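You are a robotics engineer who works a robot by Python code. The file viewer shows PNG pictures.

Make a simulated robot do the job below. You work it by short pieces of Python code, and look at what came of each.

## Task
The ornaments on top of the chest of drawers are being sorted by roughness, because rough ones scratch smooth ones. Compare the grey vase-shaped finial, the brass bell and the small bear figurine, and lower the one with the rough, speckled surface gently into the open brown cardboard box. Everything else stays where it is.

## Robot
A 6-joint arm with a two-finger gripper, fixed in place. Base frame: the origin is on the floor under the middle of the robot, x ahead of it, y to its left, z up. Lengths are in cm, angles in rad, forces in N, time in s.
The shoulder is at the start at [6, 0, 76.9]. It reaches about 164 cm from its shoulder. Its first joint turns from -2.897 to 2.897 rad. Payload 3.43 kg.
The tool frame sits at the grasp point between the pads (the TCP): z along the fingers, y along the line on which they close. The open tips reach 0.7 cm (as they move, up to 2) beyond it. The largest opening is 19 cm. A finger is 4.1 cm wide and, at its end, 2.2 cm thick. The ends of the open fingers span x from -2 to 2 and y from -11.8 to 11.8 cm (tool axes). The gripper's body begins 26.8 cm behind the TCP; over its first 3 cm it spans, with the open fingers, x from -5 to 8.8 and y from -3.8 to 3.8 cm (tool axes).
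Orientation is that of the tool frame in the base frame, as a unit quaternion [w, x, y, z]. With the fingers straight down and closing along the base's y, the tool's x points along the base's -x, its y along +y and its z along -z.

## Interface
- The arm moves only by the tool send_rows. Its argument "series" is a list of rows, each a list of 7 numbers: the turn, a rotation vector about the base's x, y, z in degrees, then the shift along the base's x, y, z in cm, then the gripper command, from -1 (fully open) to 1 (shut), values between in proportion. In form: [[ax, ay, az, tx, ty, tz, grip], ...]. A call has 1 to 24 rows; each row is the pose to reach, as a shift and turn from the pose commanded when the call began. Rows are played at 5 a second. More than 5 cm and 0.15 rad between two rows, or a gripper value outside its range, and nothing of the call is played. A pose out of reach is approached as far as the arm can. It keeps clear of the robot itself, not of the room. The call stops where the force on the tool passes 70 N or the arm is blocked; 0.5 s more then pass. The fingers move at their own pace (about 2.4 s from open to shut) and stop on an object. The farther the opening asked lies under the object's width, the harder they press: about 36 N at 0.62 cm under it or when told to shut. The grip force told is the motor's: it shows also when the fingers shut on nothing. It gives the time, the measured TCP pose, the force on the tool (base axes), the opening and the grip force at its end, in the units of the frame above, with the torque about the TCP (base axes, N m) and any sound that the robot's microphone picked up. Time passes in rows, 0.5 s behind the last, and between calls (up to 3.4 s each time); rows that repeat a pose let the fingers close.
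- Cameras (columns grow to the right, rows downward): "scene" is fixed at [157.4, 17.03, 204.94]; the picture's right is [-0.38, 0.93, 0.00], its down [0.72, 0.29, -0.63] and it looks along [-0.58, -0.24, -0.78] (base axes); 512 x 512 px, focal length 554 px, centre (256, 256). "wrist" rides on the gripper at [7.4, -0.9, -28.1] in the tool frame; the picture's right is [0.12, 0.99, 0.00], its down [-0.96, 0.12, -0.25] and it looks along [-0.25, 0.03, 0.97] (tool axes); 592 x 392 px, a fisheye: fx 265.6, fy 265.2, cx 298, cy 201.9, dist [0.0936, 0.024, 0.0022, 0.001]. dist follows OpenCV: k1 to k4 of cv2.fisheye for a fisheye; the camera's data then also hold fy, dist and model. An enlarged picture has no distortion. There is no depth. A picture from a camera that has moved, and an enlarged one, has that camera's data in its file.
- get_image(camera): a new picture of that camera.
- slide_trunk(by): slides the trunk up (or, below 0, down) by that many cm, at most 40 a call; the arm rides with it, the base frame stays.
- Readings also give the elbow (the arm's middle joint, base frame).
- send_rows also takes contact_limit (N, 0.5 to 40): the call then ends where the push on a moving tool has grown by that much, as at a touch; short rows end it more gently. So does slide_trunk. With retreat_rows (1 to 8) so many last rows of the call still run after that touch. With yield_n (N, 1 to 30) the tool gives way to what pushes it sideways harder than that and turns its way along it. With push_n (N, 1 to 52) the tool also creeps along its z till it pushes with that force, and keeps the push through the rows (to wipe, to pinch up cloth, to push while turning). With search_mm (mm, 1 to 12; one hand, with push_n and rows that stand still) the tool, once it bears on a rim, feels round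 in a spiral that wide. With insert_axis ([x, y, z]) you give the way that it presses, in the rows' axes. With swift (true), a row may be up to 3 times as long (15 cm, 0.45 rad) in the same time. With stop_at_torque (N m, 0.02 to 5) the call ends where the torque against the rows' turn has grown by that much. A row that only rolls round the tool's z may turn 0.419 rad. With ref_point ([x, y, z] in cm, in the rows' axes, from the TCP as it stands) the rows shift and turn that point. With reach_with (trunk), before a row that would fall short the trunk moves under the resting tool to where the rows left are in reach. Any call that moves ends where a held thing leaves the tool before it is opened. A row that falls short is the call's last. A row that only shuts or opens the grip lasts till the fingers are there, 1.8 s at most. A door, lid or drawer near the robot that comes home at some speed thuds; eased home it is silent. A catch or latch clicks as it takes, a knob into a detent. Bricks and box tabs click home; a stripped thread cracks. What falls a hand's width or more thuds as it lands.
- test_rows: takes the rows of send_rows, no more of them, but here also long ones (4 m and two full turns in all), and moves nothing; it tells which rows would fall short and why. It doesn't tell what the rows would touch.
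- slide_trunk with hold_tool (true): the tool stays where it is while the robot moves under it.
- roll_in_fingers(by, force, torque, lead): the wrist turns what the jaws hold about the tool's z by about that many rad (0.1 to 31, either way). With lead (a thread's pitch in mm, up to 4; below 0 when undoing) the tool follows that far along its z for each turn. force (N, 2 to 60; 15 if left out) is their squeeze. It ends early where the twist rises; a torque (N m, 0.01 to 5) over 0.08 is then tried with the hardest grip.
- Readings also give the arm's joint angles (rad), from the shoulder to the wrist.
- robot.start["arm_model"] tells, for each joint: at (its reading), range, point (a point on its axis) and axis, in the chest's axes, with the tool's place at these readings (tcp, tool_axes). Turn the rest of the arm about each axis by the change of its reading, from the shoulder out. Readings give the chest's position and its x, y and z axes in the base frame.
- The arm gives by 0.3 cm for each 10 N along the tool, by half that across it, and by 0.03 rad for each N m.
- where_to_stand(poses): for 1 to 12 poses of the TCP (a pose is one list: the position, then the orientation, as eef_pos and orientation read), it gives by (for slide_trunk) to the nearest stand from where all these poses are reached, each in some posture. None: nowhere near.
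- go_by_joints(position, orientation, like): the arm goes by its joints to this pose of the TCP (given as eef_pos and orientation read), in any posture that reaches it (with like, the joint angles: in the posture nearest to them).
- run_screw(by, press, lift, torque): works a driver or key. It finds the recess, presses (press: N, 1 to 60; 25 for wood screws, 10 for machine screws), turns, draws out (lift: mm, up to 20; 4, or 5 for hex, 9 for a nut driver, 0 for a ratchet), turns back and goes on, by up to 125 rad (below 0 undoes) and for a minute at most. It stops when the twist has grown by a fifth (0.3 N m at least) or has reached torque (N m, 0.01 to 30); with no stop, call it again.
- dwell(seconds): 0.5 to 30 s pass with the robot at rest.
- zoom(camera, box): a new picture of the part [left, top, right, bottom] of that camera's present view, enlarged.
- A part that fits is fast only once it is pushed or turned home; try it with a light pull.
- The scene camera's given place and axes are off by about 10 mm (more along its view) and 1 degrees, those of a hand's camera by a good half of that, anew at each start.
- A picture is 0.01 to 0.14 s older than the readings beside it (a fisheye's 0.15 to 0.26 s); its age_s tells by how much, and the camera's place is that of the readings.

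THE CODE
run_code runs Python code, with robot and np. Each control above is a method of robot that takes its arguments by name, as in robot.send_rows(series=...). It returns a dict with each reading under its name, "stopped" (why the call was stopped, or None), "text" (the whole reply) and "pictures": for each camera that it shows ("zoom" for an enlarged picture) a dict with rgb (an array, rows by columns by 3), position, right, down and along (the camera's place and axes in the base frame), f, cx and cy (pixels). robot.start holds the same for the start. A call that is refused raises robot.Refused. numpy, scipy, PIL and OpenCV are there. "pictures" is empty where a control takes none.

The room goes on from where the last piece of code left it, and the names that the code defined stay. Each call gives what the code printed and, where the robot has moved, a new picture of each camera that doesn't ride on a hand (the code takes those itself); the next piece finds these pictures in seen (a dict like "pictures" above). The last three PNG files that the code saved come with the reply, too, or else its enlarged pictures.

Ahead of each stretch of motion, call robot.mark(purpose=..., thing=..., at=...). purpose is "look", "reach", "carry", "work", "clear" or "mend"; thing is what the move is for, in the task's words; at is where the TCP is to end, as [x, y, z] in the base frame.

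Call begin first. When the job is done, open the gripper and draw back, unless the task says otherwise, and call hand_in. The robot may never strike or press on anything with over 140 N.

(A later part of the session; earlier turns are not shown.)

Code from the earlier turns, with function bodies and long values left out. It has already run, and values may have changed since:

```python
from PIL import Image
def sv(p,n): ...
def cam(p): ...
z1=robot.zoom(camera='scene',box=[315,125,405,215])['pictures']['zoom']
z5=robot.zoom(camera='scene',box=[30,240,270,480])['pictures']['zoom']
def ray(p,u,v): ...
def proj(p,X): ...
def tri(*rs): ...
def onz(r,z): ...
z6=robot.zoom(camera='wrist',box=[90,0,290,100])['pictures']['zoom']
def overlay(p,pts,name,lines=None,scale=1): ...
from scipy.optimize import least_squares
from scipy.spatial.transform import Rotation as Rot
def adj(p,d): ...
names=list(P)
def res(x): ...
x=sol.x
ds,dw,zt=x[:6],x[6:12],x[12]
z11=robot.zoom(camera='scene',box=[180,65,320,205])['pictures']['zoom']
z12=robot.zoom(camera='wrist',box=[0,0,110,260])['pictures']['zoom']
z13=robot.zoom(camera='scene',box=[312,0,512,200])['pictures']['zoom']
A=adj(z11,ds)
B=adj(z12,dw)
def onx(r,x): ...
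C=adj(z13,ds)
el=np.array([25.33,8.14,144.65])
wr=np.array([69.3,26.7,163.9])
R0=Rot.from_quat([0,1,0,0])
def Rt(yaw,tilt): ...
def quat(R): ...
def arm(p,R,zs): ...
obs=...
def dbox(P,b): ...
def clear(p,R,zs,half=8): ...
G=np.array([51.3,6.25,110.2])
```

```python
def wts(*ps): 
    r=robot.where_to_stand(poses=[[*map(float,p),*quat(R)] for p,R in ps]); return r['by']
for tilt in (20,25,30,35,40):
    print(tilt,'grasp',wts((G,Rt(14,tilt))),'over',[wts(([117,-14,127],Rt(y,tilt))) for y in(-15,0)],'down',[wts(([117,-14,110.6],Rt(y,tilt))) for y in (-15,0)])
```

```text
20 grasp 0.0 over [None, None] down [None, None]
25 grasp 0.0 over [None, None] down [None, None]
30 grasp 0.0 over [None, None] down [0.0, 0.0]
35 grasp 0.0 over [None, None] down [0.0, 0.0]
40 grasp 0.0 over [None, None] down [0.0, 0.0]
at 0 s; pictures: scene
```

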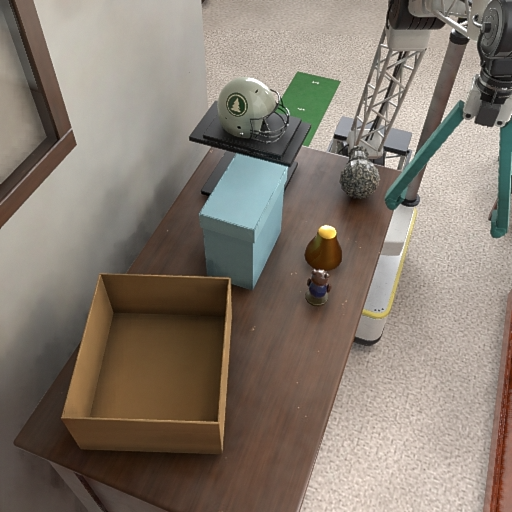

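```python
cur_p=np.array([69.3,26.77,122.44]); cur_R=R0
def row(p,R,g,p0=None,Rb=None):
    p0=cur_p if p0 is None else p0; Rb=cur_R if Rb is None else Rb
    return [*map(float,(R*Rb.inv()).as_rotvec(degrees=True)),*map(float,np.array(p)-p0),float(g)]
for tilt in (30,35):
  for z in (127,117.5):
    p=[117,-14,z];R=Rt(-5,tilt)
    r=robot.test_rows(series=[row([90,5,z],R,-1),row(p,R,-1)]); print(tilt,z,round(arm(p,R,76.9)[3],1),wts((p,R)),r['text'])
for z in (110,112,114,116,118,120):
    p=[117,-14,z];R=Rt(-5,30); print(z,round(arm(p,R,76.9)[3],1),wts((p,R)))
```

```text
30 127 125.3 None would fall short: row 2 (row 2: the arm is stretched; short by 4.5 cm and 0.0 rad; the last pose is in reach with the trunk moved by 5.0 cm; with reach_with the robot looks for a place from which the rows are in reach)
30 117.5 119.0 None every row is in reach
35 127 121.8 None every row is in reach
35 117.5 115.4 0.0 every row is in reach
110 114.3 0.0
112 115.6 0.0
114 116.8 None
116 118.1 None
118 119.3 None
120 120.6 None
at 0 s; pictures: scene
```

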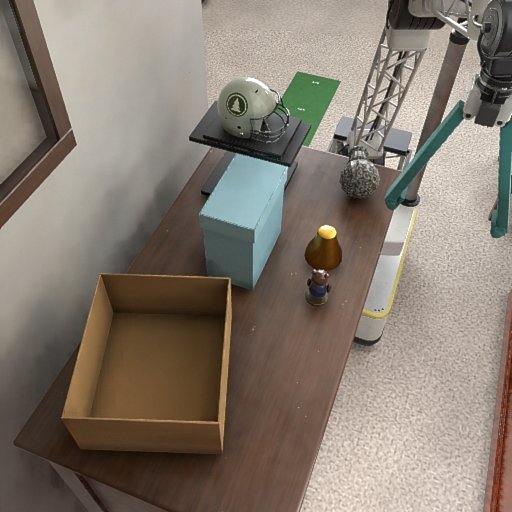

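```python
BC=np.array([115.9,-16.1]); ba=np.radians(19.3); BU=np.array([np.cos(ba),np.sin(ba)]); BV=np.array([-BU[1],BU[0]])
def wall_d(P_):
    a=(P_[:,:2]-BC)@BU; b=(P_[:,:2]-BC)@BV
    din=np.minimum(14.4-abs(a),12.5-abs(b)); dz=np.maximum(0,P_[:,2]-119)
    return np.where(dz>0,np.hypot(din,dz),din)
def boxclear(p,yaw,tilt,half=8.6):
    M=Rt(yaw,tilt).as_matrix(); t=np.linspace(0,1,30)[:,None]
    F=np.vstack([p+(np.array([e,s*half,1.5])*(1-t)+np.array([e,s*6,-27])*t)@M.T for s in(-1,1) for e in(-2,2)])
    u=np.array([np.cos(np.radians(yaw)),np.sin(np.radians(yaw)),0]); v=np.array([-u[1],u[0],0])
    N=np.array([p-13.5*u+s*2.7*v for s in(-1,1)])
    return round(float(wall_d(F).min()),1),round(float(min(wall_d(N).min(),wall_d(p[None])[0]-5.2)),1)
best=[]
for tilt in (30,32,34):
 for yaw in range(-30,21,5):
  for px in np.arange(114,124,1.):
   for py in np.arange(-20,-9,1.):
    p=np.array([px,py,110.6]); bc=boxclear(p,yaw,tilt)
    if min(bc)<2.5: continue
    L=arm([px-.5,py,127],Rt(yaw,tilt),86.3)[3]
    if L>119.8: continue
    c=clear(p,Rt(yaw,tilt),86.3)[2]
    best.append((min(min(bc)+1,*[v[1] for v in c.values()]),tilt,yaw,px,py,round(L,1),bc,c))
best.sort(key=lambda b:-b[0])
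for b in best[:10]: print(b)
```

```text
(4.3, 34, 5, np.float64(119.0), np.float64(-15.0), np.float64(118.0), (3.3, 3.9), {'upper': ('helmet', 5.9), 'elbow': ('helmet', 4.4), 'fore': ('helmet', 4.3), 'cam': ('blue', 4.5), 'fing': ('blue', 12.5)})
(4.1, 34, 0, np.float64(120.0), np.float64(-15.0), np.float64(118.4), (3.1, 5.0), {'upper': ('helmet', 5.8), 'elbow': ('helmet', 4.3), 'fore': ('helmet', 4.6), 'cam': ('blue', 5.3), 'fing': ('blue', 13.7)})
(4.0, 30, -20, np.float64(117.0), np.float64(-17.0), np.float64(119.4), (3.1, 3.0), {'upper': ('helmet', 7.0), 'elbow': ('helmet', 5.4), 'fore': ('helmet', 6.6), 'cam': ('blue', 5.8), 'fing': ('blue', 12.4)})
(4.0, 30, -10, np.float64(118.0), np.float64(-16.0), np.float64(119.7), (3.0, 3.3), {'upper': ('helmet', 6.0), 'elbow': ('helmet', 4.5), 'fore': ('helmet', 5.6), 'cam': ('blue', 5.9), 'fing': ('blue', 13.3)})
(4.0, 30, -5, np.float64(118.0), np.float64(-16.0), np.float64(119.7), (3.0, 3.0), {'upper': ('helmet', 5.6), 'elbow': ('helmet', 4.0), 'fore': ('helmet', 5.1), 'cam': ('blue', 5.7), 'fing': ('blue', 13.5)})
(4.0, 32, -20, np.float64(117.0), np.float64(-17.0), np.float64(118.0), (3.0, 3.0), {'upper': ('helmet', 8.1), 'elbow': ('helmet', 6.6), 'fore': ('helmet', 7.0), 'cam': ('blue', 4.9), 'fing': ('blue', 11.5)})
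(4.0, 32, -5, np.float64(118.0), np.float64(-16.0), np.float64(118.3), (3.0, 3.0), {'upper': ('helmet', 6.8), 'elbow': ('helmet', 5.2), 'fore': ('helmet', 5.4), 'cam': ('blue', 4.7), 'fing': ('blue', 12.6)})
(4.0, 32, 5, np.float64(118.0), np.float64(-15.0), np.float64(118.6), (3.1, 3.0), {'upper': ('helmet', 5.8), 'elbow': ('helmet', 4.2), 'fore': ('helmet', 4.5), 'cam': ('blue', 4.7), 'fing': ('blue', 12.6)})
(4.0, 34, -5, np.float64(121.0), np.float64(-15.0), np.float64(119.0), (3.0, 4.0), {'upper': ('helmet', 5.6), 'elbow': ('helmet', 4.0), 'fore': ('helmet', 4.8), 'cam': ('blue', 6.3), 'fing': ('blue', 14.3)})
(3.9, 32, -15, np.float64(119.0), np.float64(-16.0), np.float64(119.1), (2.9, 3.6), {'upper': ('helmet', 6.6), 'elbow': ('helmet', 5.1), 'fore': ('helmet', 6.1), 'cam': ('blue', 6.1), 'fing': ('blue', 13.2)})
at 0 s; pictures: none, as the robot has not moved
```

```python
from scipy.spatial.transform import Slerp
from scipy.interpolate import CubicSpline
TILT=32
def ease(t): return t*t*(3-2*t)
def path(pts,R1,g0,g1,n):
    pts=np.array([cur_p,*pts],float); s=np.r_[0,np.cumsum(np.linalg.norm(np.diff(pts,axis=0),axis=1))]; s/=s[-1]
    cs=CubicSpline(s,pts,bc_type='natural'); sl=Slerp([0,1],Rot.concatenate([cur_R,R1]))
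    return [(cs(e),sl(e),g0+(g1-g0)*e) for e in ease(np.arange(1,n+1)/n)]
def play(ps,**kw):
    global cur_p,cur_R,last
    last=robot.send_rows(series=[row(*q) for q in ps],**kw); print(last['text'])
    if last['stopped'] is None: cur_p,cur_R=np.array(ps[-1][0],float),ps[-1][1]
    else:
        cur_p=np.array(last['eef_pos']); o=last['orientation']; cur_R=Rot.from_quat([*o[1:],o[0]])
    return last
gw=lambda w:1-2*w/19
ps=path([[50.8,6.1,119.5]],Rt(13.8,TILT),-1,gw(14),15)
t=robot.test_rows(series=[row(*q) for q in ps]); print(t['text'])
if 'every row' in t['text']:
    robot.mark(purpose='reach',thing='grey vase-shaped finial',at=[51.3,6.25,110.2])
    play(ps)
    w1=robot.get_image(camera='wrist')['pictures']['wrist']; sv(w1,'w1.png')
    z14=robot.zoom(camera='wrist',box=[200,90,400,290])['pictures']['zoom']
    Cb=np.array([51.39,6.28,110.24]); Cf=np.array([39.78,3.42,108.11]); ax=(Cb-Cf)/np.linalg.norm(Cb-Cf); e1=np.cross([0,0,1],ax); e1/=np.linalg.norm(e1); e2=np.cross(ax,e1)
    ring=lambda c,r:[c+r*(np.cos(a)*e1+np.sin(a)*e2) for a in np.linspace(0,2*np.pi,40)]
    overlay(z14,[Cb,Cf],'o1.png',[ring(Cb,5),ring(Cf,2.67)],scale=2)
```

```text
every row is in reach
time: 3.5
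eef_pos: [50.7, 6.08, 119.46]
orientation: [0.273, -0.117, 0.954, 0.033]
wrist_force: [-0.7, -0.3, -0.4]
ft_torque: [0.0, -0.01, 0.01]
opening: 14.07
grip_force: 0.1
joint angles: [-0.03, -0.452, 0.0, 1.88, 0.122, 1.169, -0.23]
elbow: [-20.64, -0.92, 142.74]
joints allow a turn about the tool's z of: [3.142, -2.793]
trunk travel left (down, up): [-14.4, 9.6]
chest position: [0.0, 0.05, 76.89]
chest axes: [[1.0, 0.0, 0.0001], [0.0, 1.0, 0.0], [-0.0001, 0.0, 1.0]]
at 4 s; pictures: scene, w1.png, o1.png
```

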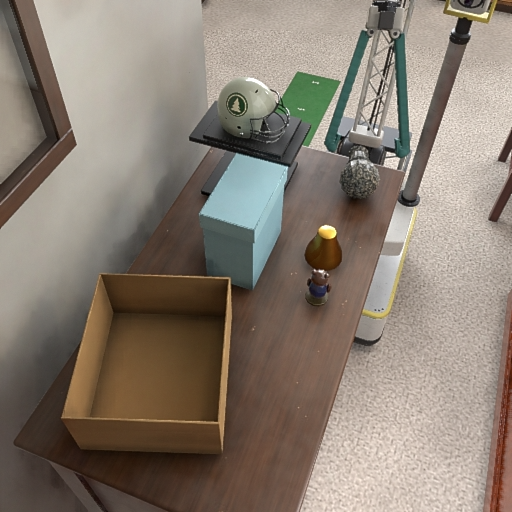

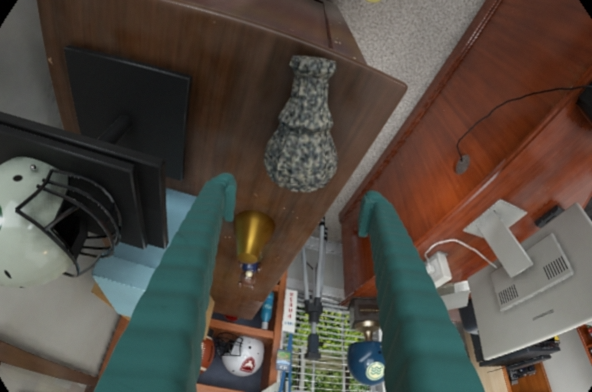

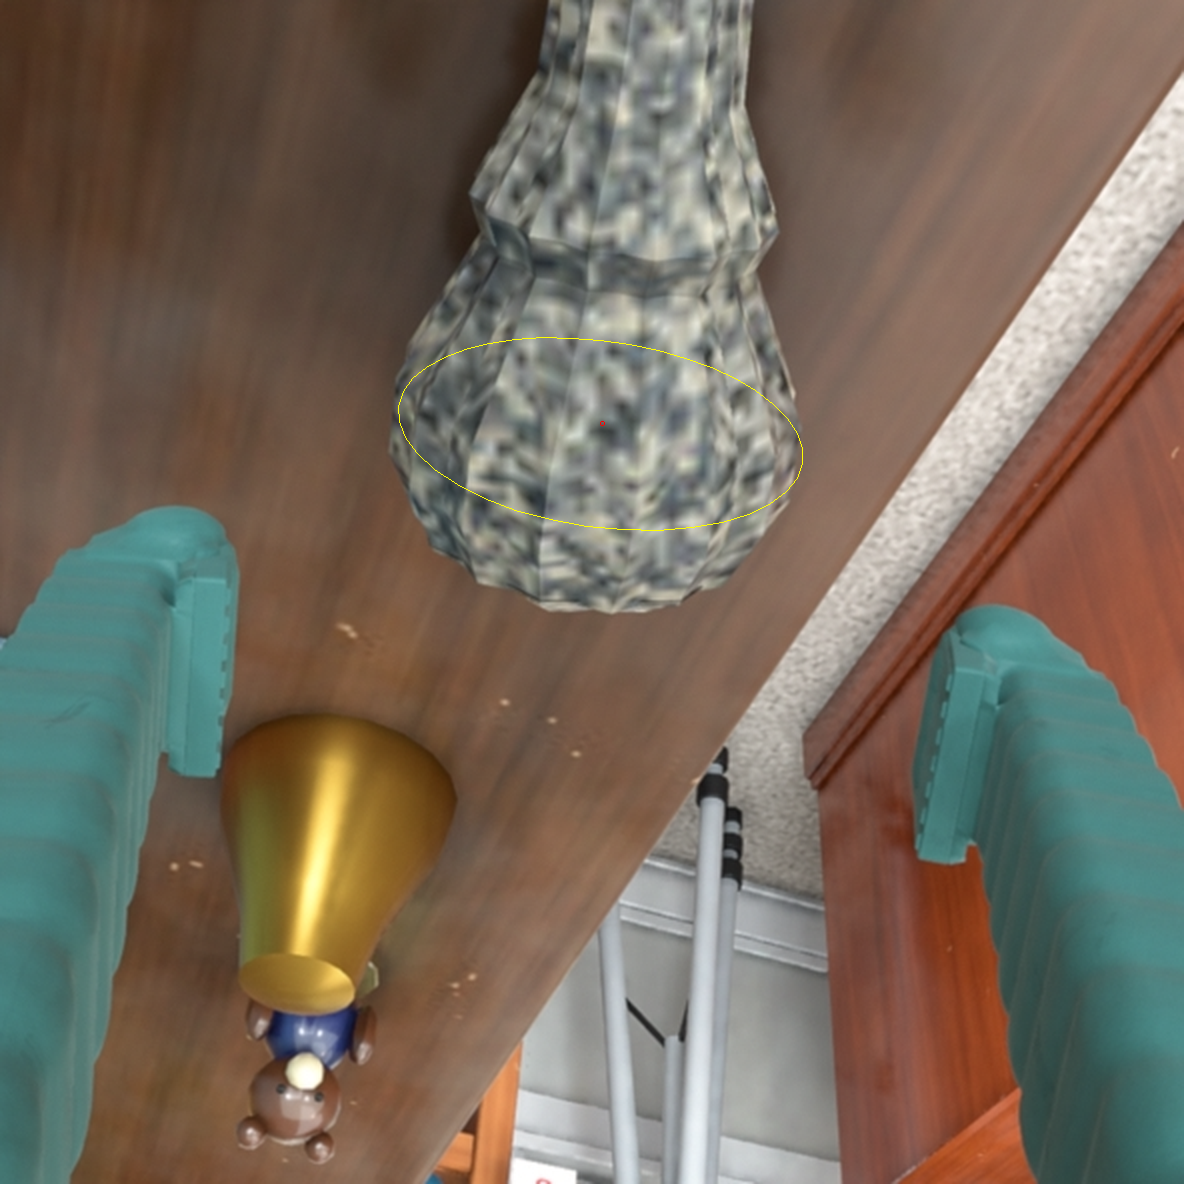

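```python
Q={'s1':(505,702),'s2':(552,720),'s3':(576,754),'s4':(472,976),'s5':(455,985),'sp':(185,865),'belltop':(297,984)}
o=last['orientation']; R1m=Rot.from_quat([*o[1:],o[0]])
def dwat(dw,R): D=R*R0.inv(); return np.r_[D.apply(dw[:3]),D.apply(dw[3:])]
def res2(x):
    r=list(res(x)); X=dict(zip(names,x[13:].reshape(-1,3))); c=adj(z14,dwat(x[6:12],R1m))
    for n,uv in Q.items(): r+=list((proj(c,X[n])-np.array(uv)/2)/1.5)
    return np.array(r)
sol=least_squares(res2,x); x=sol.x; ds,dw,zt=x[:6],x[6:12],x[12]
print(ds.round(3),dw.round(3),zt,sol.cost); print(dict(zip(names,x[13:].reshape(-1,3).round(1).tolist())))
def mid(c,a,b):
    d=ray(c,*a)[1]+ray(c,*b)[1]; return np.array(c['position']),d/np.linalg.norm(d)
c14=adj(z14,dwat(dw,R1m))
print(tri(mid(adj(z1,ds),(139,303),(370,307)),mid(adj(z6,dw),(224,325),(405,368)),mid(c14,(195,213),(401,235))))
zr=x[13:].reshape(-1,3)[names.index('br1')][2]
for uv in [(427,81),(149,72),(68,379),(403,391)]: print('rim',onz(ray(adj(z5,ds),*uv),zr))
# profile from the outline
for uv in [(548,0),(540,72),(471,192),(482,230),(408,345),(392,410),(390,450),(408,505),(432,548),(752,0),(746,105),(778,232),(757,272),(795,395),(802,455),(797,485),(755,548)]:
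    o_,d_=ray(c14,uv[0]/2,uv[1]/2); n=np.cross(d_,ax); n/=np.linalg.norm(n); s_=np.linalg.lstsq(np.c_[ax,-d_],o_-Cb,rcond=None)[0][0]
    print(uv,'s',round(s_,2),'r',round(float((o_-Cb)@n),2))
```

```text
[-0.112  0.823  0.059  0.014  0.007 -0.018] [-0.002 -0.087  0.051  0.001 -0.001  0.005] 105.19989809956303 5.615023774783168
{'belltop': [74.9, 4.2, 113.6], 'bb1': [90.2, -7.5, 105.2], 'bb2': [71.5, -7.5, 105.2], 'bt1': [90.5, -7.2, 125.9], 'bt2': [71.3, -7.3, 125.8], 'bt3': [90.7, -18.6, 125.8], 'br1': [98.3, -9.1, 118.9], 'br2': [106.8, -33.0, 118.8], 'sp': [82.4, -0.5, 105.2], 's1': [67.6, 8.4, 105.2], 's2': [67.8, 10.3, 105.2], 's3': [69.2, 11.7, 105.2], 's4': [85.4, 12.6, 105.2], 's5': [86.4, 12.2, 105.2]}
(array([ 51.75,   6.27, 110.56]), [0.21, 0.27, 0.17])
rim [ 98.31  -9.09 118.86]
rim [106.83 -33.01 118.86]
rim [134.38 -23.27 118.86]
rim [125.92   0.64 118.86]
(548, 0) s -9.47 r 2.39
(540, 72) s -8.04 r 2.4
(471, 192) s -5.35 r 3.67
(482, 230) s -4.51 r 3.36
(408, 345) s -1.64 r 4.89
(392, 410) s 0.06 r 5.19
(390, 450) s 1.15 r 5.19
(408, 505) s 2.73 r 4.68
(432, 548) s 4.02 r 4.0
(752, 0) s -10.02 r -1.8
(746, 105) s -7.96 r -2.06
(778, 232) s -5.42 r -3.27
(757, 272) s -4.42 r -2.98
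(795, 395) s -1.72 r -4.43
(802, 455) s -0.27 r -4.92
(797, 485) s 0.55 r -4.97
(755, 548) s 2.6 r -4.3
at 4 s; pictures: none, as the robot has not moved
```

```python
G=np.array([51.55,6.22,110.1])
robot.mark(purpose='reach',thing='grey vase-shaped finial',at=G.tolist())
ps=path([G],Rt(13.8,TILT),gw(14),gw(13.5),7)
ps+=[(G,Rt(13.8,TILT),1.0)]*2
play(ps)
z15=robot.zoom(camera='wrist',box=[170,50,430,310])['pictures']['zoom']; sv(z15,'z15.png')
z16=robot.zoom(camera='scene',box=[305,105,415,215])['pictures']['zoom']; sv(z16,'z16.png')
```

```text
time: 7.0
eef_pos: [51.52, 6.18, 109.83]
orientation: [0.272, -0.117, 0.955, 0.033]
wrist_force: [0.0, -0.8, 0.9]
mean force: [0.57, -0.44, 0.32]
ft_torque: [0.02, -0.03, -0.03]
opening: 10.04
grip_force: 34.7
joint angles: [-0.038, -0.459, 0.0, 2.068, 0.129, 0.991, -0.246]
elbow: [-20.89, -0.96, 142.32]
joints allow a turn about the tool's z of: [3.142, -2.793]
trunk travel left (down, up): [-14.4, 9.6]
chest position: [0.01, 0.04, 76.89]
chest axes: [[1.0, 0.0, 0.0], [0.0, 1.0, 0.0], [0.0, 0.0, 1.0]]
at 7 s; pictures: scene, z15.png, z16.png
```

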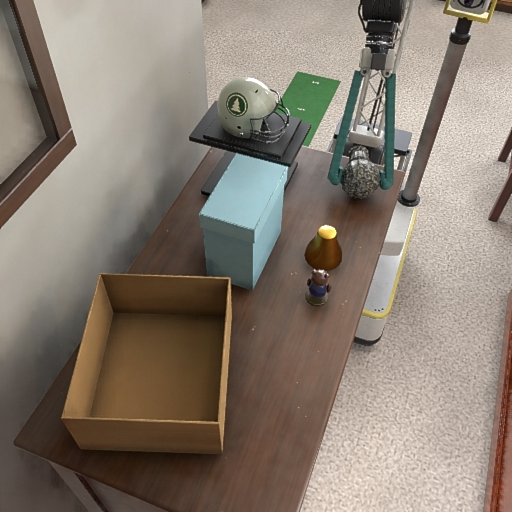

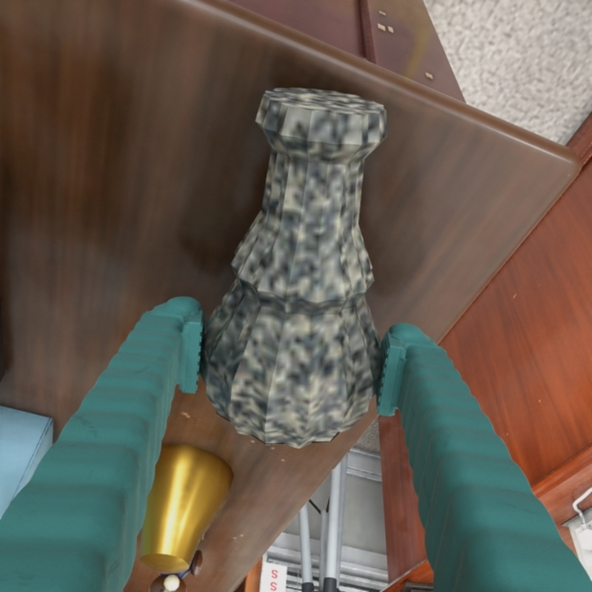

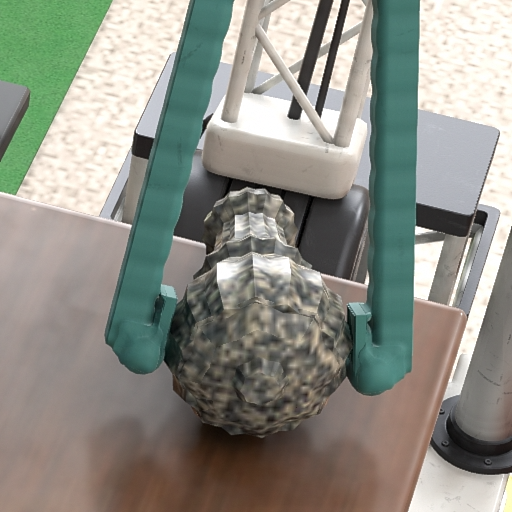

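```python
robot.mark(purpose='carry',thing='grey vase-shaped finial',at=[118.8,-15.8,110.2])
last=robot.slide_trunk(by=9.5); print(last['text'])
z17=robot.zoom(camera='wrist',box=[170,50,430,310])['pictures']['zoom']; sv(z17,'z17.png')
z18=robot.zoom(camera='scene',box=[315,75,425,185])['pictures']['zoom']; sv(z18,'z18.png')
```

```text
time: 8.8
eef_pos: [51.5, 6.41, 119.4]
orientation: [0.275, -0.116, 0.954, 0.034]
wrist_force: [0.0, -0.3, -7.8]
ft_torque: [0.08, -0.21, -0.01]
opening: 10.04
grip_force: 34.6
joint angles: [-0.04, -0.461, 0.0, 2.072, 0.129, 0.984, -0.244]
elbow: [-21.05, -0.9, 151.92]
trunk travel left (down, up): [-23.9, 0.1]
chest position: [0.03, 0.09, 86.37]
chest axes: [[1.0, 0.0, 0.0], [0.0, 1.0, -0.0001], [0.0, 0.0001, 1.0]]
at 9 s; pictures: scene, z17.png, z18.png
```

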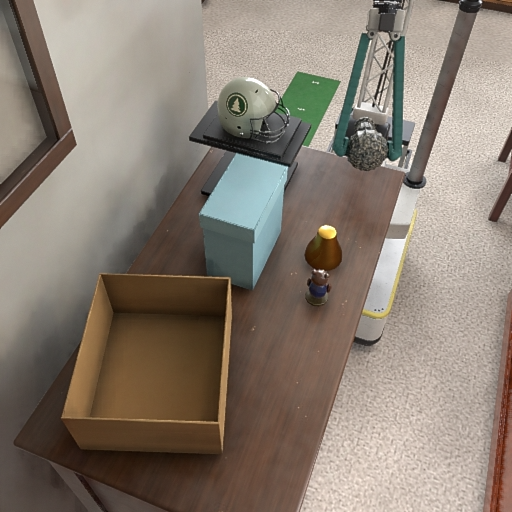

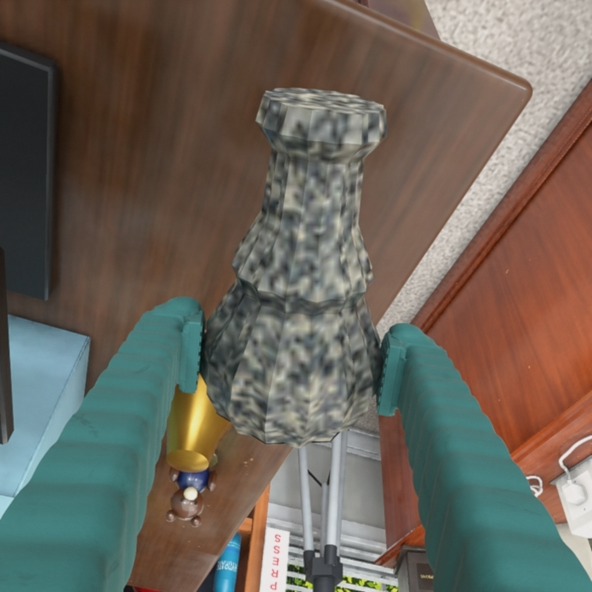

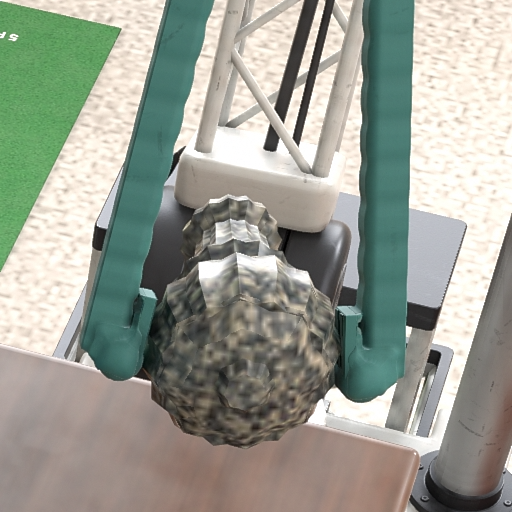

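```python
cur_p=cur_p+[0,0,9.5]
BC=np.array([116.25,-16.15])
obs['bell']=([70,0,105],[79.5,8.6,113.9]); obs['bear']=([83,3,105],[89,9.5,114])
ps=path([[65,6.2,124.6],[88,5.2,128],[106.5,-1.5,128.2],[118.5,-15.7,127]],Rt(-5,TILT),1,1,24)
ok=True; prev=cur_p
for p,R,g in ps:
    L,E,c=clear(p,R,86.37,7.6); D=R*Rt(13.8,TILT).inv()
    sph=[(p+D.apply(ax*s),r) for s,r in((0,5.2),(-5.4,3.7),(-9,2.5),(-12.3,3))]
    fo=min((round(float(dbox(q,b)-r),1),n) for q,r in sph for n,b in obs.items())
    m=min((v[1],k,v[0]) for k,v in c.items()); st=np.linalg.norm(p-prev); prev=p
    print(p.round(1),round(st,1),L,m,fo); ok&=m[0]>3 and fo[0]>3 and st<5
t=robot.test_rows(series=[row(*q) for q in ps]); print(t['text'],ok)
if ok and 'every row' in t['text']:
    play(ps)
    w2=robot.get_image(camera='wrist')['pictures']['wrist']; sv(w2,'w2.png')
    z19=robot.zoom(camera='wrist',box=[130,0,470,300])['pictures']['zoom']
    rim=[[98.31,-9.09,118.86],[106.83,-33.01,118.86],[134.38,-23.27,118.86],[125.92,.64,118.86],[98.31,-9.09,118.86]]
    overlay(z19,[[90.5,-7.2,125.9],[90.7,-18.6,125.8]],'o1.png',[rim,[[a,b,105.5] for a,b,_ in rim]],scale=2)
```

```text
[ 51.9   6.2 119.7] 0.4 72.8 (5.6, 'fing', 'shelf') (9.0, 'top')
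[ 52.9   6.2 120.2] 1.1 73.6 (5.6, 'fing', 'shelf') (9.1, 'shelf')
[ 54.6   6.2 120.8] 1.8 74.8 (5.6, 'fing', 'shelf') (9.1, 'shelf')
[ 56.8   6.2 121.7] 2.4 76.4 (5.7, 'fing', 'shelf') (9.1, 'shelf')
[ 59.5   6.2 122.8] 2.9 78.4 (5.6, 'fing', 'shelf') (8.6, 'bell')
[ 62.6   6.2 123.9] 3.3 80.7 (5.8, 'fing', 'shelf') (7.2, 'bell')
[ 66.2   6.2 124.9] 3.7 83.3 (5.2, 'fing', 'blue') (6.5, 'bell')
[ 70.1   6.2 125.9] 4.1 86.0 (4.5, 'fing', 'blue') (6.8, 'bell')
[ 74.4   6.2 126.7] 4.3 88.8 (4.4, 'fing', 'blue') (7.6, 'bell')
[ 78.9   6.1 127.3] 4.5 91.7 (4.3, 'fing', 'blue') (7.9, 'blue')
[ 83.6   5.7 127.7] 4.7 94.7 (4.0, 'fing', 'blue') (7.6, 'blue')
[ 88.3   5.1 128. ] 4.8 97.8 (3.4, 'fing', 'blue') (7.1, 'blue')
[ 93.1   4.2 128.2] 4.9 100.9 (3.7, 'fing', 'blue') (6.5, 'blue')
[ 97.7   2.9 128.3] 4.8 104.0 (6.0, 'fing', 'blue') (6.3, 'blue')
[101.9   1.2 128.3] 4.6 106.9 (8.9, 'fing', 'blue') (5.0, 'blue')
[105.7  -0.9 128.2] 4.3 109.4 (11.7, 'fing', 'blue') (3.8, 'blue')
[108.8  -3.4 128.1] 4.0 111.6 (14.0, 'upper', 'top') (4.3, 'blue')
[111.4  -6.  127.9] 3.7 113.4 (12.2, 'elbow', 'helmet') (5.9, 'blue')
[113.5  -8.6 127.6] 3.4 115.0 (9.2, 'elbow', 'helmet') (7.9, 'blue')
[115.2 -10.9 127.4] 2.9 116.3 (6.6, 'elbow', 'helmet') (9.7, 'blue')
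[116.6 -12.9 127.3] 2.4 117.4 (4.4, 'elbow', 'helmet') (11.1, 'blue')
[117.6 -14.4 127.1] 1.8 118.2 (2.6, 'elbow', 'helmet') (12.1, 'blue')
[118.3 -15.4 127. ] 1.1 118.8 (1.5, 'elbow', 'helmet') (12.7, 'blue')
[118.5 -15.7 127. ] 0.4 118.9 (1.1, 'elbow', 'helmet') (12.9, 'blue')
every row is in reach False
at 9 s; pictures: scene
```

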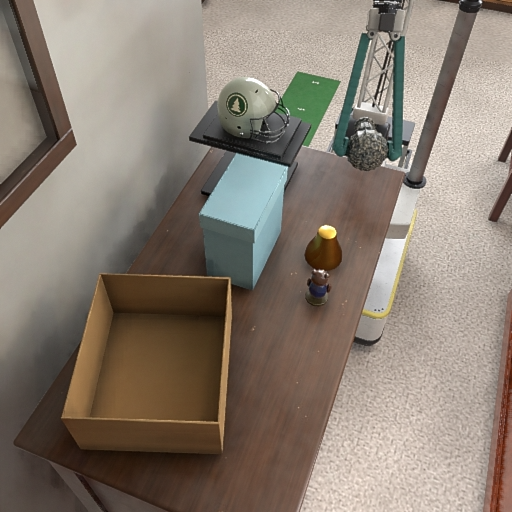

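```python
def check(ps,verbose=True,half=7.6):
    worst=99; prev=cur_p
    for p,R,g in ps:
        L,E,c=clear(p,R,86.37,half); D=R*Rt(13.8,TILT).inv()
        sph=[(p+D.apply(ax*s),r) for s,r in((0,5.2),(-5.4,3.7),(-9,2.5),(-12.3,3))]
        fo=min((round(float(dbox(q,b)-r),1),n) for q,r in sph for n,b in obs.items() if n!='top')
        wd=min(round(float(abs(wall_d(q[None])[0])-r),1) for q,r in sph)
        m=min((v[1],k,v[0]) for k,v in c.items()); st=np.linalg.norm(p-prev); prev=p
        if verbose: print(p.round(1),round(st,1),L,E,m,fo,wd)
        worst=min(worst,m[0],fo[0])
    return worst
OV=np.array([117.6,-15.9,127.3])
ps=path([[65,6.4,124.6],[88,5.8,128],[106.5,-0.8,128.5],OV],Rt(-8,38),1,1,24)
print(check(ps))
PL=np.array([118.8,-15.9,110.2])
print(check([(OV+(PL-OV)*e,Rt(-8,38-6*min(1,e/0.85)),1) for e in np.linspace(0,1,9)]))
print(boxclear(PL,-8,32))
t=robot.test_rows(series=[row(*q) for q in ps]); print(t['text'])
```

```text
[ 51.9   6.2 119.7] 0.4 72.8 [-21.0, -1.0, 152.0] (5.6, 'fing', 'shelf') (9.1, 'shelf') 33.7
[ 52.9   6.2 120.2] 1.1 73.5 [-20.0, -1.0, 152.0] (5.6, 'fing', 'shelf') (9.1, 'shelf') 32.8
[ 54.6   6.3 120.9] 1.8 74.6 [-18.0, -1.0, 153.0] (5.7, 'fing', 'shelf') (9.2, 'shelf') 31.2
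[ 56.8   6.3 121.7] 2.4 76.2 [-16.0, -1.0, 154.0] (5.7, 'fing', 'shelf') (9.2, 'shelf') 29.2
[ 59.5   6.3 122.8] 2.9 78.0 [-14.0, -1.0, 154.0] (5.8, 'fing', 'shelf') (8.5, 'bell') 26.8
[ 62.7   6.4 123.9] 3.3 80.2 [-11.0, -1.0, 155.0] (5.9, 'fing', 'shelf') (7.2, 'bell') 24.0
[ 66.2   6.4 124.9] 3.7 82.5 [-7.0, -1.0, 156.0] (5.4, 'fing', 'blue') (6.5, 'bell') 20.8
[ 70.2   6.5 125.9] 4.0 85.0 [-4.0, -1.0, 157.0] (4.7, 'fing', 'blue') (6.8, 'bell') 19.9
[ 74.4   6.6 126.6] 4.3 87.5 [0.0, -0.0, 157.0] (4.8, 'fing', 'blue') (7.5, 'bell') 18.8
[ 78.9   6.5 127.2] 4.5 90.2 [5.0, -0.0, 157.0] (4.7, 'fing', 'blue') (8.1, 'bell') 17.6
[ 83.6   6.2 127.7] 4.7 93.0 [9.0, 0.0, 157.0] (4.5, 'fing', 'blue') (8.1, 'bell') 16.1
[ 88.4   5.7 128. ] 4.8 95.8 [14.0, 1.0, 157.0] (4.0, 'fing', 'blue') (7.7, 'blue') 14.4
[ 93.2   4.9 128.3] 4.9 98.8 [18.0, 1.0, 156.0] (4.2, 'fing', 'blue') (7.2, 'blue') 12.4
[ 97.9   3.6 128.5] 4.8 101.6 [23.0, 1.0, 155.0] (6.3, 'fing', 'blue') (7.2, 'blue') 10.3
[102.1   1.9 128.5] 4.6 104.3 [27.0, 1.0, 154.0] (8.8, 'fing', 'blue') (6.1, 'blue') 8.1
[105.8  -0.3 128.5] 4.3 106.5 [30.0, 0.0, 153.0] (11.3, 'fing', 'blue') (5.0, 'blue') 6.0
[108.8  -2.8 128.4] 4.0 108.4 [33.0, -0.0, 152.0] (13.5, 'fing', 'blue') (5.1, 'blue') 4.5
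[111.2  -5.6 128.2] 3.7 109.9 [36.0, -1.0, 151.0] (14.6, 'upper', 'top') (6.2, 'blue') 4.0
[113.2  -8.3 128. ] 3.4 111.1 [38.0, -2.0, 150.0] (13.6, 'upper', 'top') (7.8, 'blue') 2.8
[114.7 -10.8 127.8] 3.0 112.1 [40.0, -3.0, 149.0] (11.9, 'elbow', 'helmet') (9.4, 'blue') 2.8
[115.9 -12.9 127.6] 2.4 112.9 [41.0, -4.0, 148.0] (10.2, 'elbow', 'helmet') (10.7, 'blue') 3.7
[116.8 -14.5 127.4] 1.8 113.6 [42.0, -5.0, 147.0] (8.9, 'elbow', 'helmet') (11.6, 'blue') 4.1
[117.4 -15.6 127.3] 1.2 114.0 [43.0, -5.0, 147.0] (8.0, 'elbow', 'helmet') (12.2, 'blue') 4.1
[117.6 -15.9 127.3] 0.4 114.1 [43.0, -5.0, 147.0] (7.7, 'elbow', 'helmet') (12.4, 'blue') 4.2
4.0
[117.6 -15.9 127.3] 70.1 114.1 [43.0, -5.0, 147.0] (7.7, 'elbow', 'helmet') (12.4, 'blue') 4.2
[117.8 -15.9 125.2] 2.1 113.5 [43.0, -5.0, 146.0] (7.5, 'elbow', 'helmet') (12.5, 'blue') 3.1
[117.9 -15.9 123. ] 2.1 112.9 [44.0, -5.0, 146.0] (7.2, 'elbow', 'helmet') (12.6, 'blue') 2.5
[118.  -15.9 120.9] 2.1 112.4 [44.0, -5.0, 146.0] (6.8, 'elbow', 'helmet') (12.7, 'blue') 2.5
[118.2 -15.9 118.8] 2.1 111.8 [44.0, -5.0, 146.0] (6.4, 'elbow', 'helmet') (12.8, 'blue') 2.7
[118.4 -15.9 116.6] 2.1 111.3 [45.0, -6.0, 145.0] (5.9, 'elbow', 'helmet') (12.9, 'blue') 2.8
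[118.5 -15.9 114.5] 2.1 110.9 [45.0, -6.0, 145.0] (5.4, 'elbow', 'helmet') (13.0, 'blue') 2.9
[118.6 -15.9 112.3] 2.1 110.3 [46.0, -6.0, 145.0] (5.0, 'elbow', 'helmet') (13.2, 'blue') 3.0
[118.8 -15.9 110.2] 2.1 109.2 [46.0, -6.0, 145.0] (4.9, 'elbow', 'helmet') (13.3, 'blue') 3.1
4.9
(2.9, 3.7)
every row is in reach
at 9 s; pictures: scene
```

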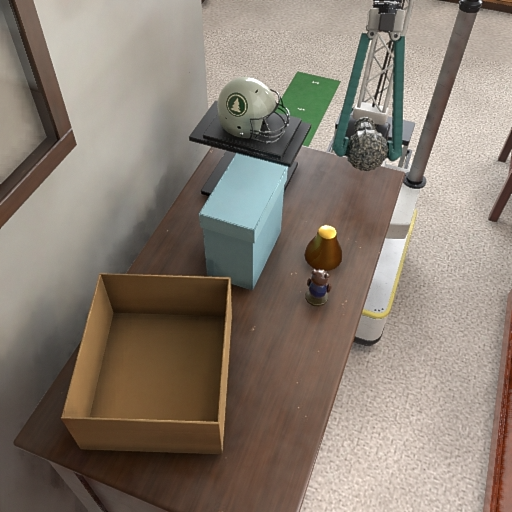

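```python
OV=np.array([117.8,-15.9,127.4])
ps=path([[65,6.4,124.6],[88,5.8,128.2],[106.5,-0.8,129],OV],Rt(-8,38),1,1,24)
play(ps)
w2=robot.get_image(camera='wrist')['pictures']['wrist']; sv(w2,'w2.png')
z19=robot.zoom(camera='wrist',box=[130,0,470,300])['pictures']['zoom']
rim=[[98.31,-9.09,118.86],[106.83,-33.01,118.86],[134.38,-23.27,118.86],[125.92,.64,118.86],[98.31,-9.09,118.86]]
overlay(z19,[[90.5,-7.2,125.9],[90.7,-18.6,125.8]],'o1.png',[rim,[[a,b,105.5] for a,b,_ in rim]],scale=2)
z20=robot.zoom(camera='scene',box=[40,0,380,340])['pictures']['zoom']; sv(z20,'z20.png')
```

```text
time: 14.0
eef_pos: [117.91, -15.82, 127.37]
orientation: [0.322, 0.065, 0.944, -0.024]
wrist_force: [0.3, -0.1, -7.1]
ft_torque: [0.0, 0.0, 0.05]
opening: 10.0
grip_force: 33.1
joint angles: [0.14, 0.499, 0.0, 0.892, -0.003, 1.093, -0.002]
elbow: [43.74, -5.23, 146.37]
joints allow a turn about the tool's z of: [2.967, -2.967]
trunk travel left (down, up): [-23.9, 0.1]
chest position: [0.06, 0.08, 86.38]
chest axes: [[1.0, 0.0, -0.0004], [0.0, 1.0, 0.0], [0.0004, 0.0, 1.0]]
at 14 s; pictures: scene, w2.png, o1.png, z20.png
```

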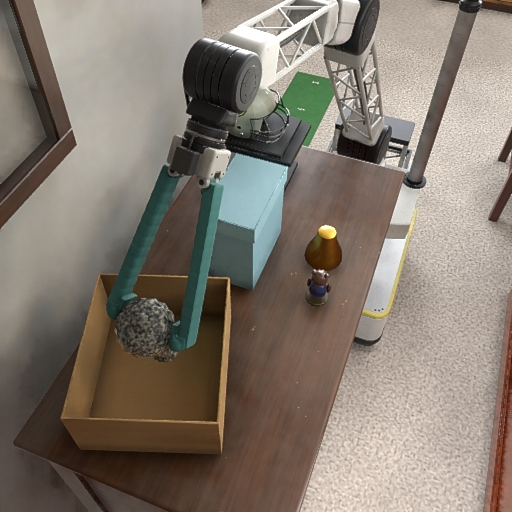

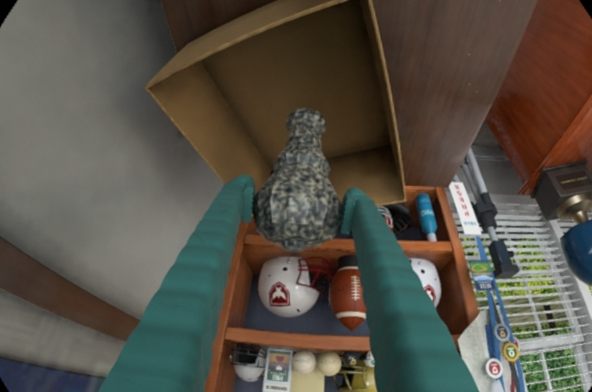

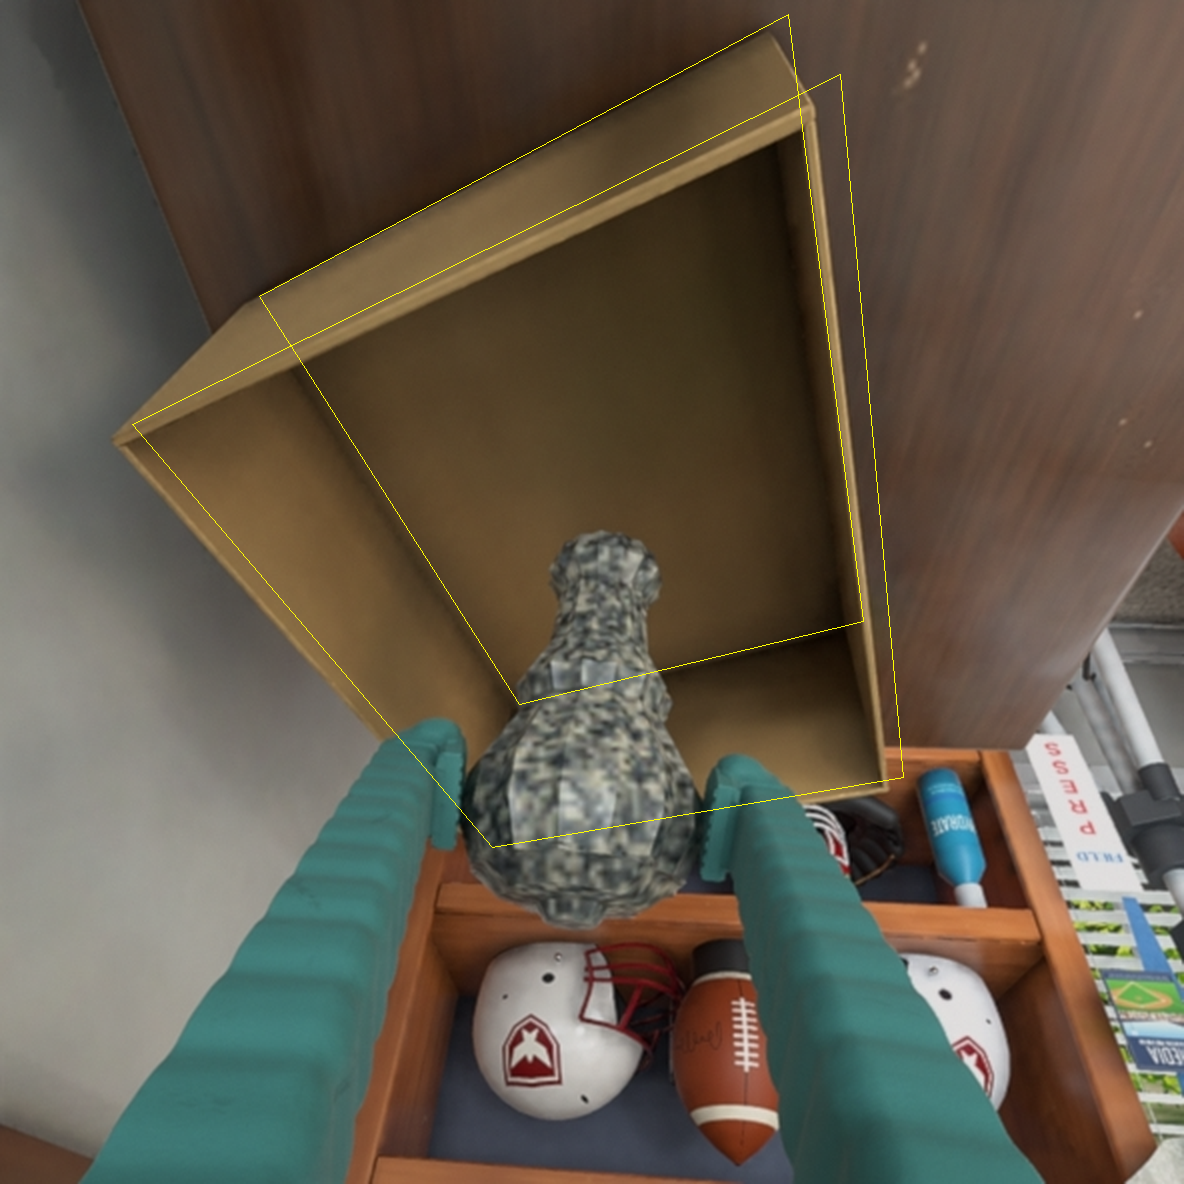

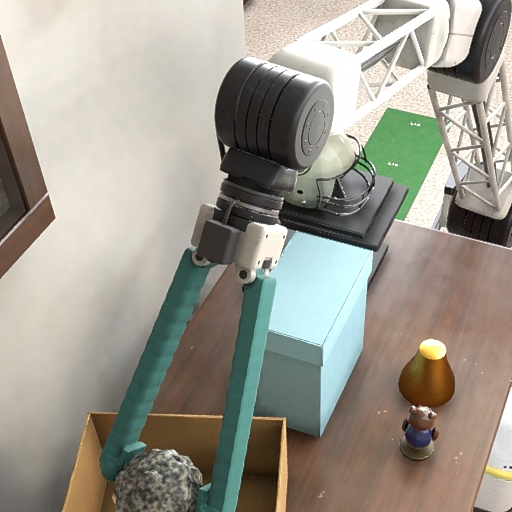

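```python
o=last['orientation']; R2m=Rot.from_quat([*o[1:],o[0]]); T2=np.array(last['eef_pos'])
z21=robot.zoom(camera='wrist',box=[215,95,385,265])['pictures']['zoom']; Image.fromarray(z21['rgb']).resize((1184,1184),Image.LANCZOS).save('a.png')
z22=robot.zoom(camera='scene',box=[100,280,200,380])['pictures']['zoom']; Image.fromarray(z22['rgb']).resize((1024,1024),Image.LANCZOS).save('b.png')
c19=adj(z19,dwat(dw,R2m))
for n,a,b in [('br1',(427,81),(815,108)),('br2',(149,72),(113,438)),('br4',(403,391),(888,792))]:
    print(n,tri(ray(adj(z5,ds),*a),ray(c19,b[0]/2,b[1]/2)),onz(ray(c19,b[0]/2,b[1]/2),118.9))
print(onz(ray(c19,772/2,33/2),105.2),onz(ray(c19,245/2,303/2),105.2))
```

```text
br1 (array([ 98.65,  -9.38, 119.04]), [0.41, 0.41]) [ 98.86  -9.72 118.9 ]
br2 (array([107.04, -33.08, 119.6 ]), [0.44, 0.44]) [107.43 -34.19 118.9 ]
br4 (array([126.28,   0.33, 119.37]), [0.45, 0.45]) [127.07   0.18 118.9 ]
[ 98.76  -9.75 105.2 ] [107.27 -34.16 105.2 ]
at 14 s; pictures: a.png, b.png
```

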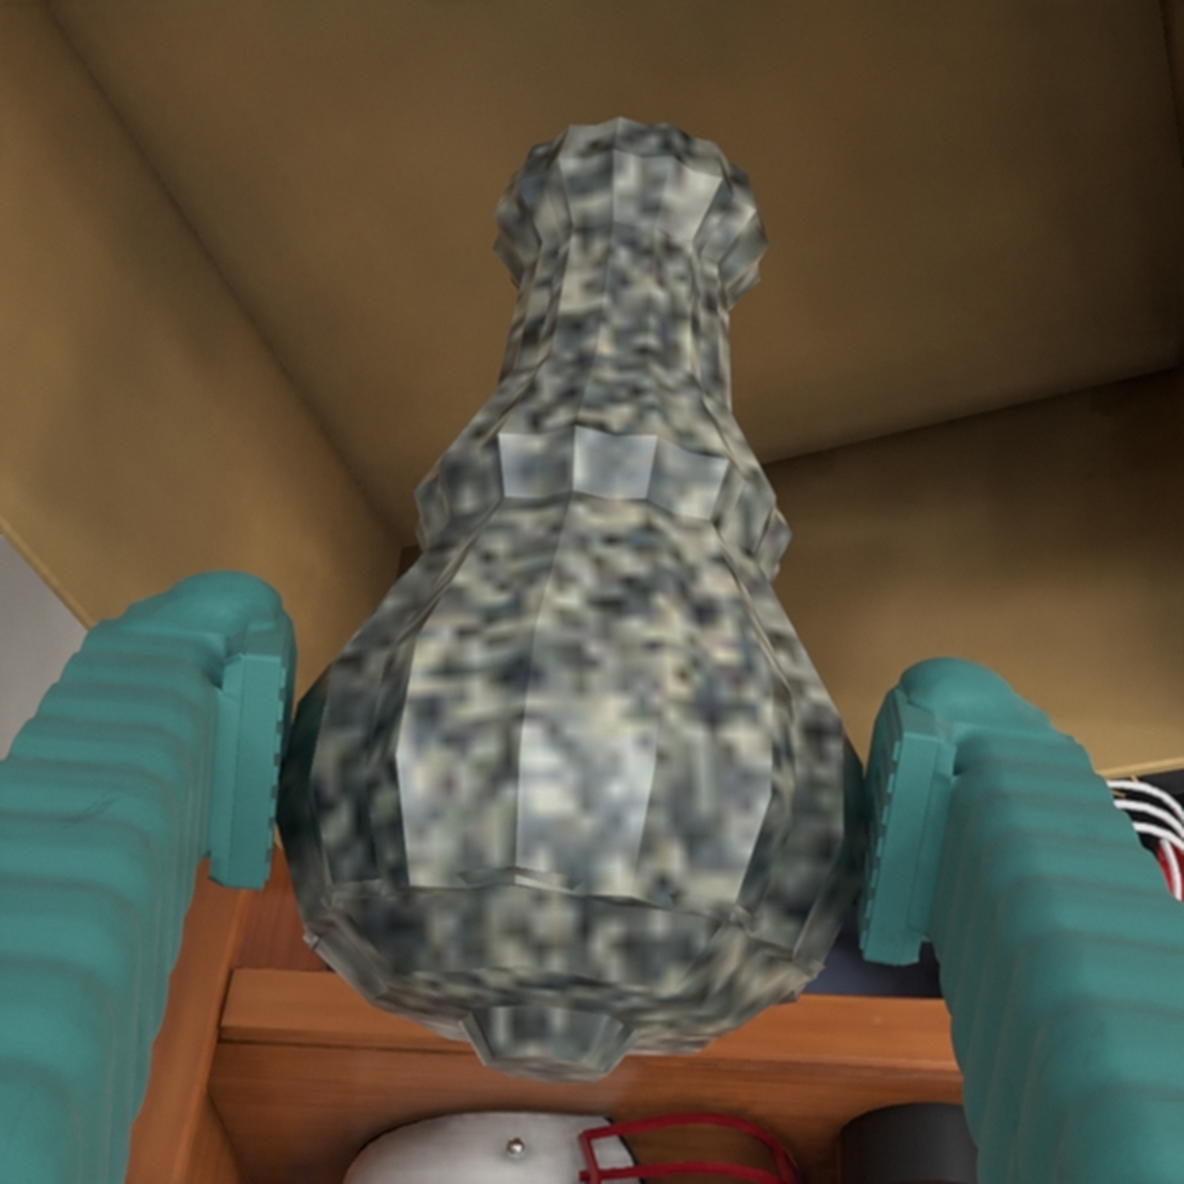

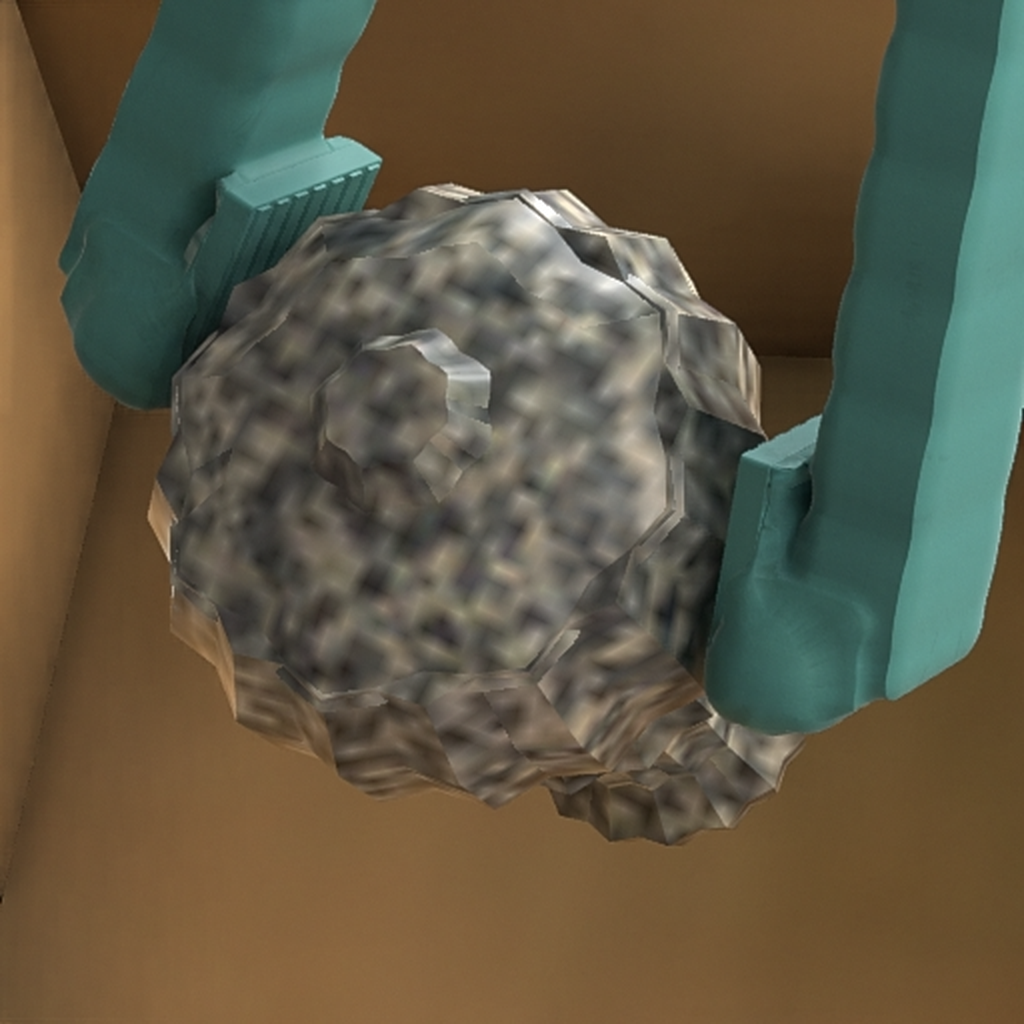

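```python
c21=adj(z21,dwat(dw,R2m)); c22=adj(z22,ds)
Bb=tri(mid(c21,(140,395),(432.5,415)),ray(c22,232,247)); print('bulb',Bb)
Ff=tri(mid(c21,(247.5,114),(383.5,122.5)),ray(c22,333,350)); print('flange',Ff)
Kk=tri(ray(c21,273,530),ray(c22,193,203)); print('knob',Kk)
d=Kk[0]-Ff[0]; print(d,np.linalg.norm(d),np.degrees(np.arctan2(np.hypot(*d[:2]),d[2])),np.degrees(np.arctan2(d[1],d[0])))
def by_size(c,a,b,r):
    o_,m=mid(c,a,b); h=np.arccos(ray(c,*a)[1]@m); return o_+m*r/np.sin(h)
print(by_size(c21,(140,395),(432.5,415),5.08),by_size(c21,(247.5,114),(383.5,122.5),2.7),T2)
# same features while it lay in the hand
c17=adj(z17,dwat(dw,Rt(13.8,32)))
print(by_size(c17,(201,352),(382,372),5.08),by_size(c17,(256,120),(387,135),2.7))
ax17=ax; C17=np.array([51.62,6.45,119.75])
for uv in [(265,93),(256,120),(384,106),(387,135)]:
    o_,d_=ray(c17,*uv); n=np.cross(d_,ax); n/=np.linalg.norm(n); s_=np.linalg.lstsq(np.c_[ax,-d_],o_-C17,rcond=None)[0][0]
    print(uv,'s',round(s_,2),'r',round(float((o_-C17)@n),2))
```

```text
bulb (array([118.76, -15.62, 127.44]), [0.37, 0.37])
flange (array([115.48, -15.24, 115.77]), [0.42, 0.42])
knob (array([119.86, -15.72, 131.61]), [0.39, 0.39])
[ 4.38 -0.48 15.84] 16.441423296053188 15.545005589406808 -6.25403274391648
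[119.54325433 -16.0310606  127.02770189] [115.72869571 -15.65020864 115.65586303] [117.91 -15.82 127.37]
[ 52.27507223   6.5477615  119.19419006] [ 40.00949589   3.26696415 117.61027468]
(265, 93) s -13.26 r 2.74
(256, 120) s -12.22 r 3.01
(384, 106) s -13.4 r -2.03
(387, 135) s -12.36 r -2.39
at 14 s; pictures: none, as the robot has not moved
```

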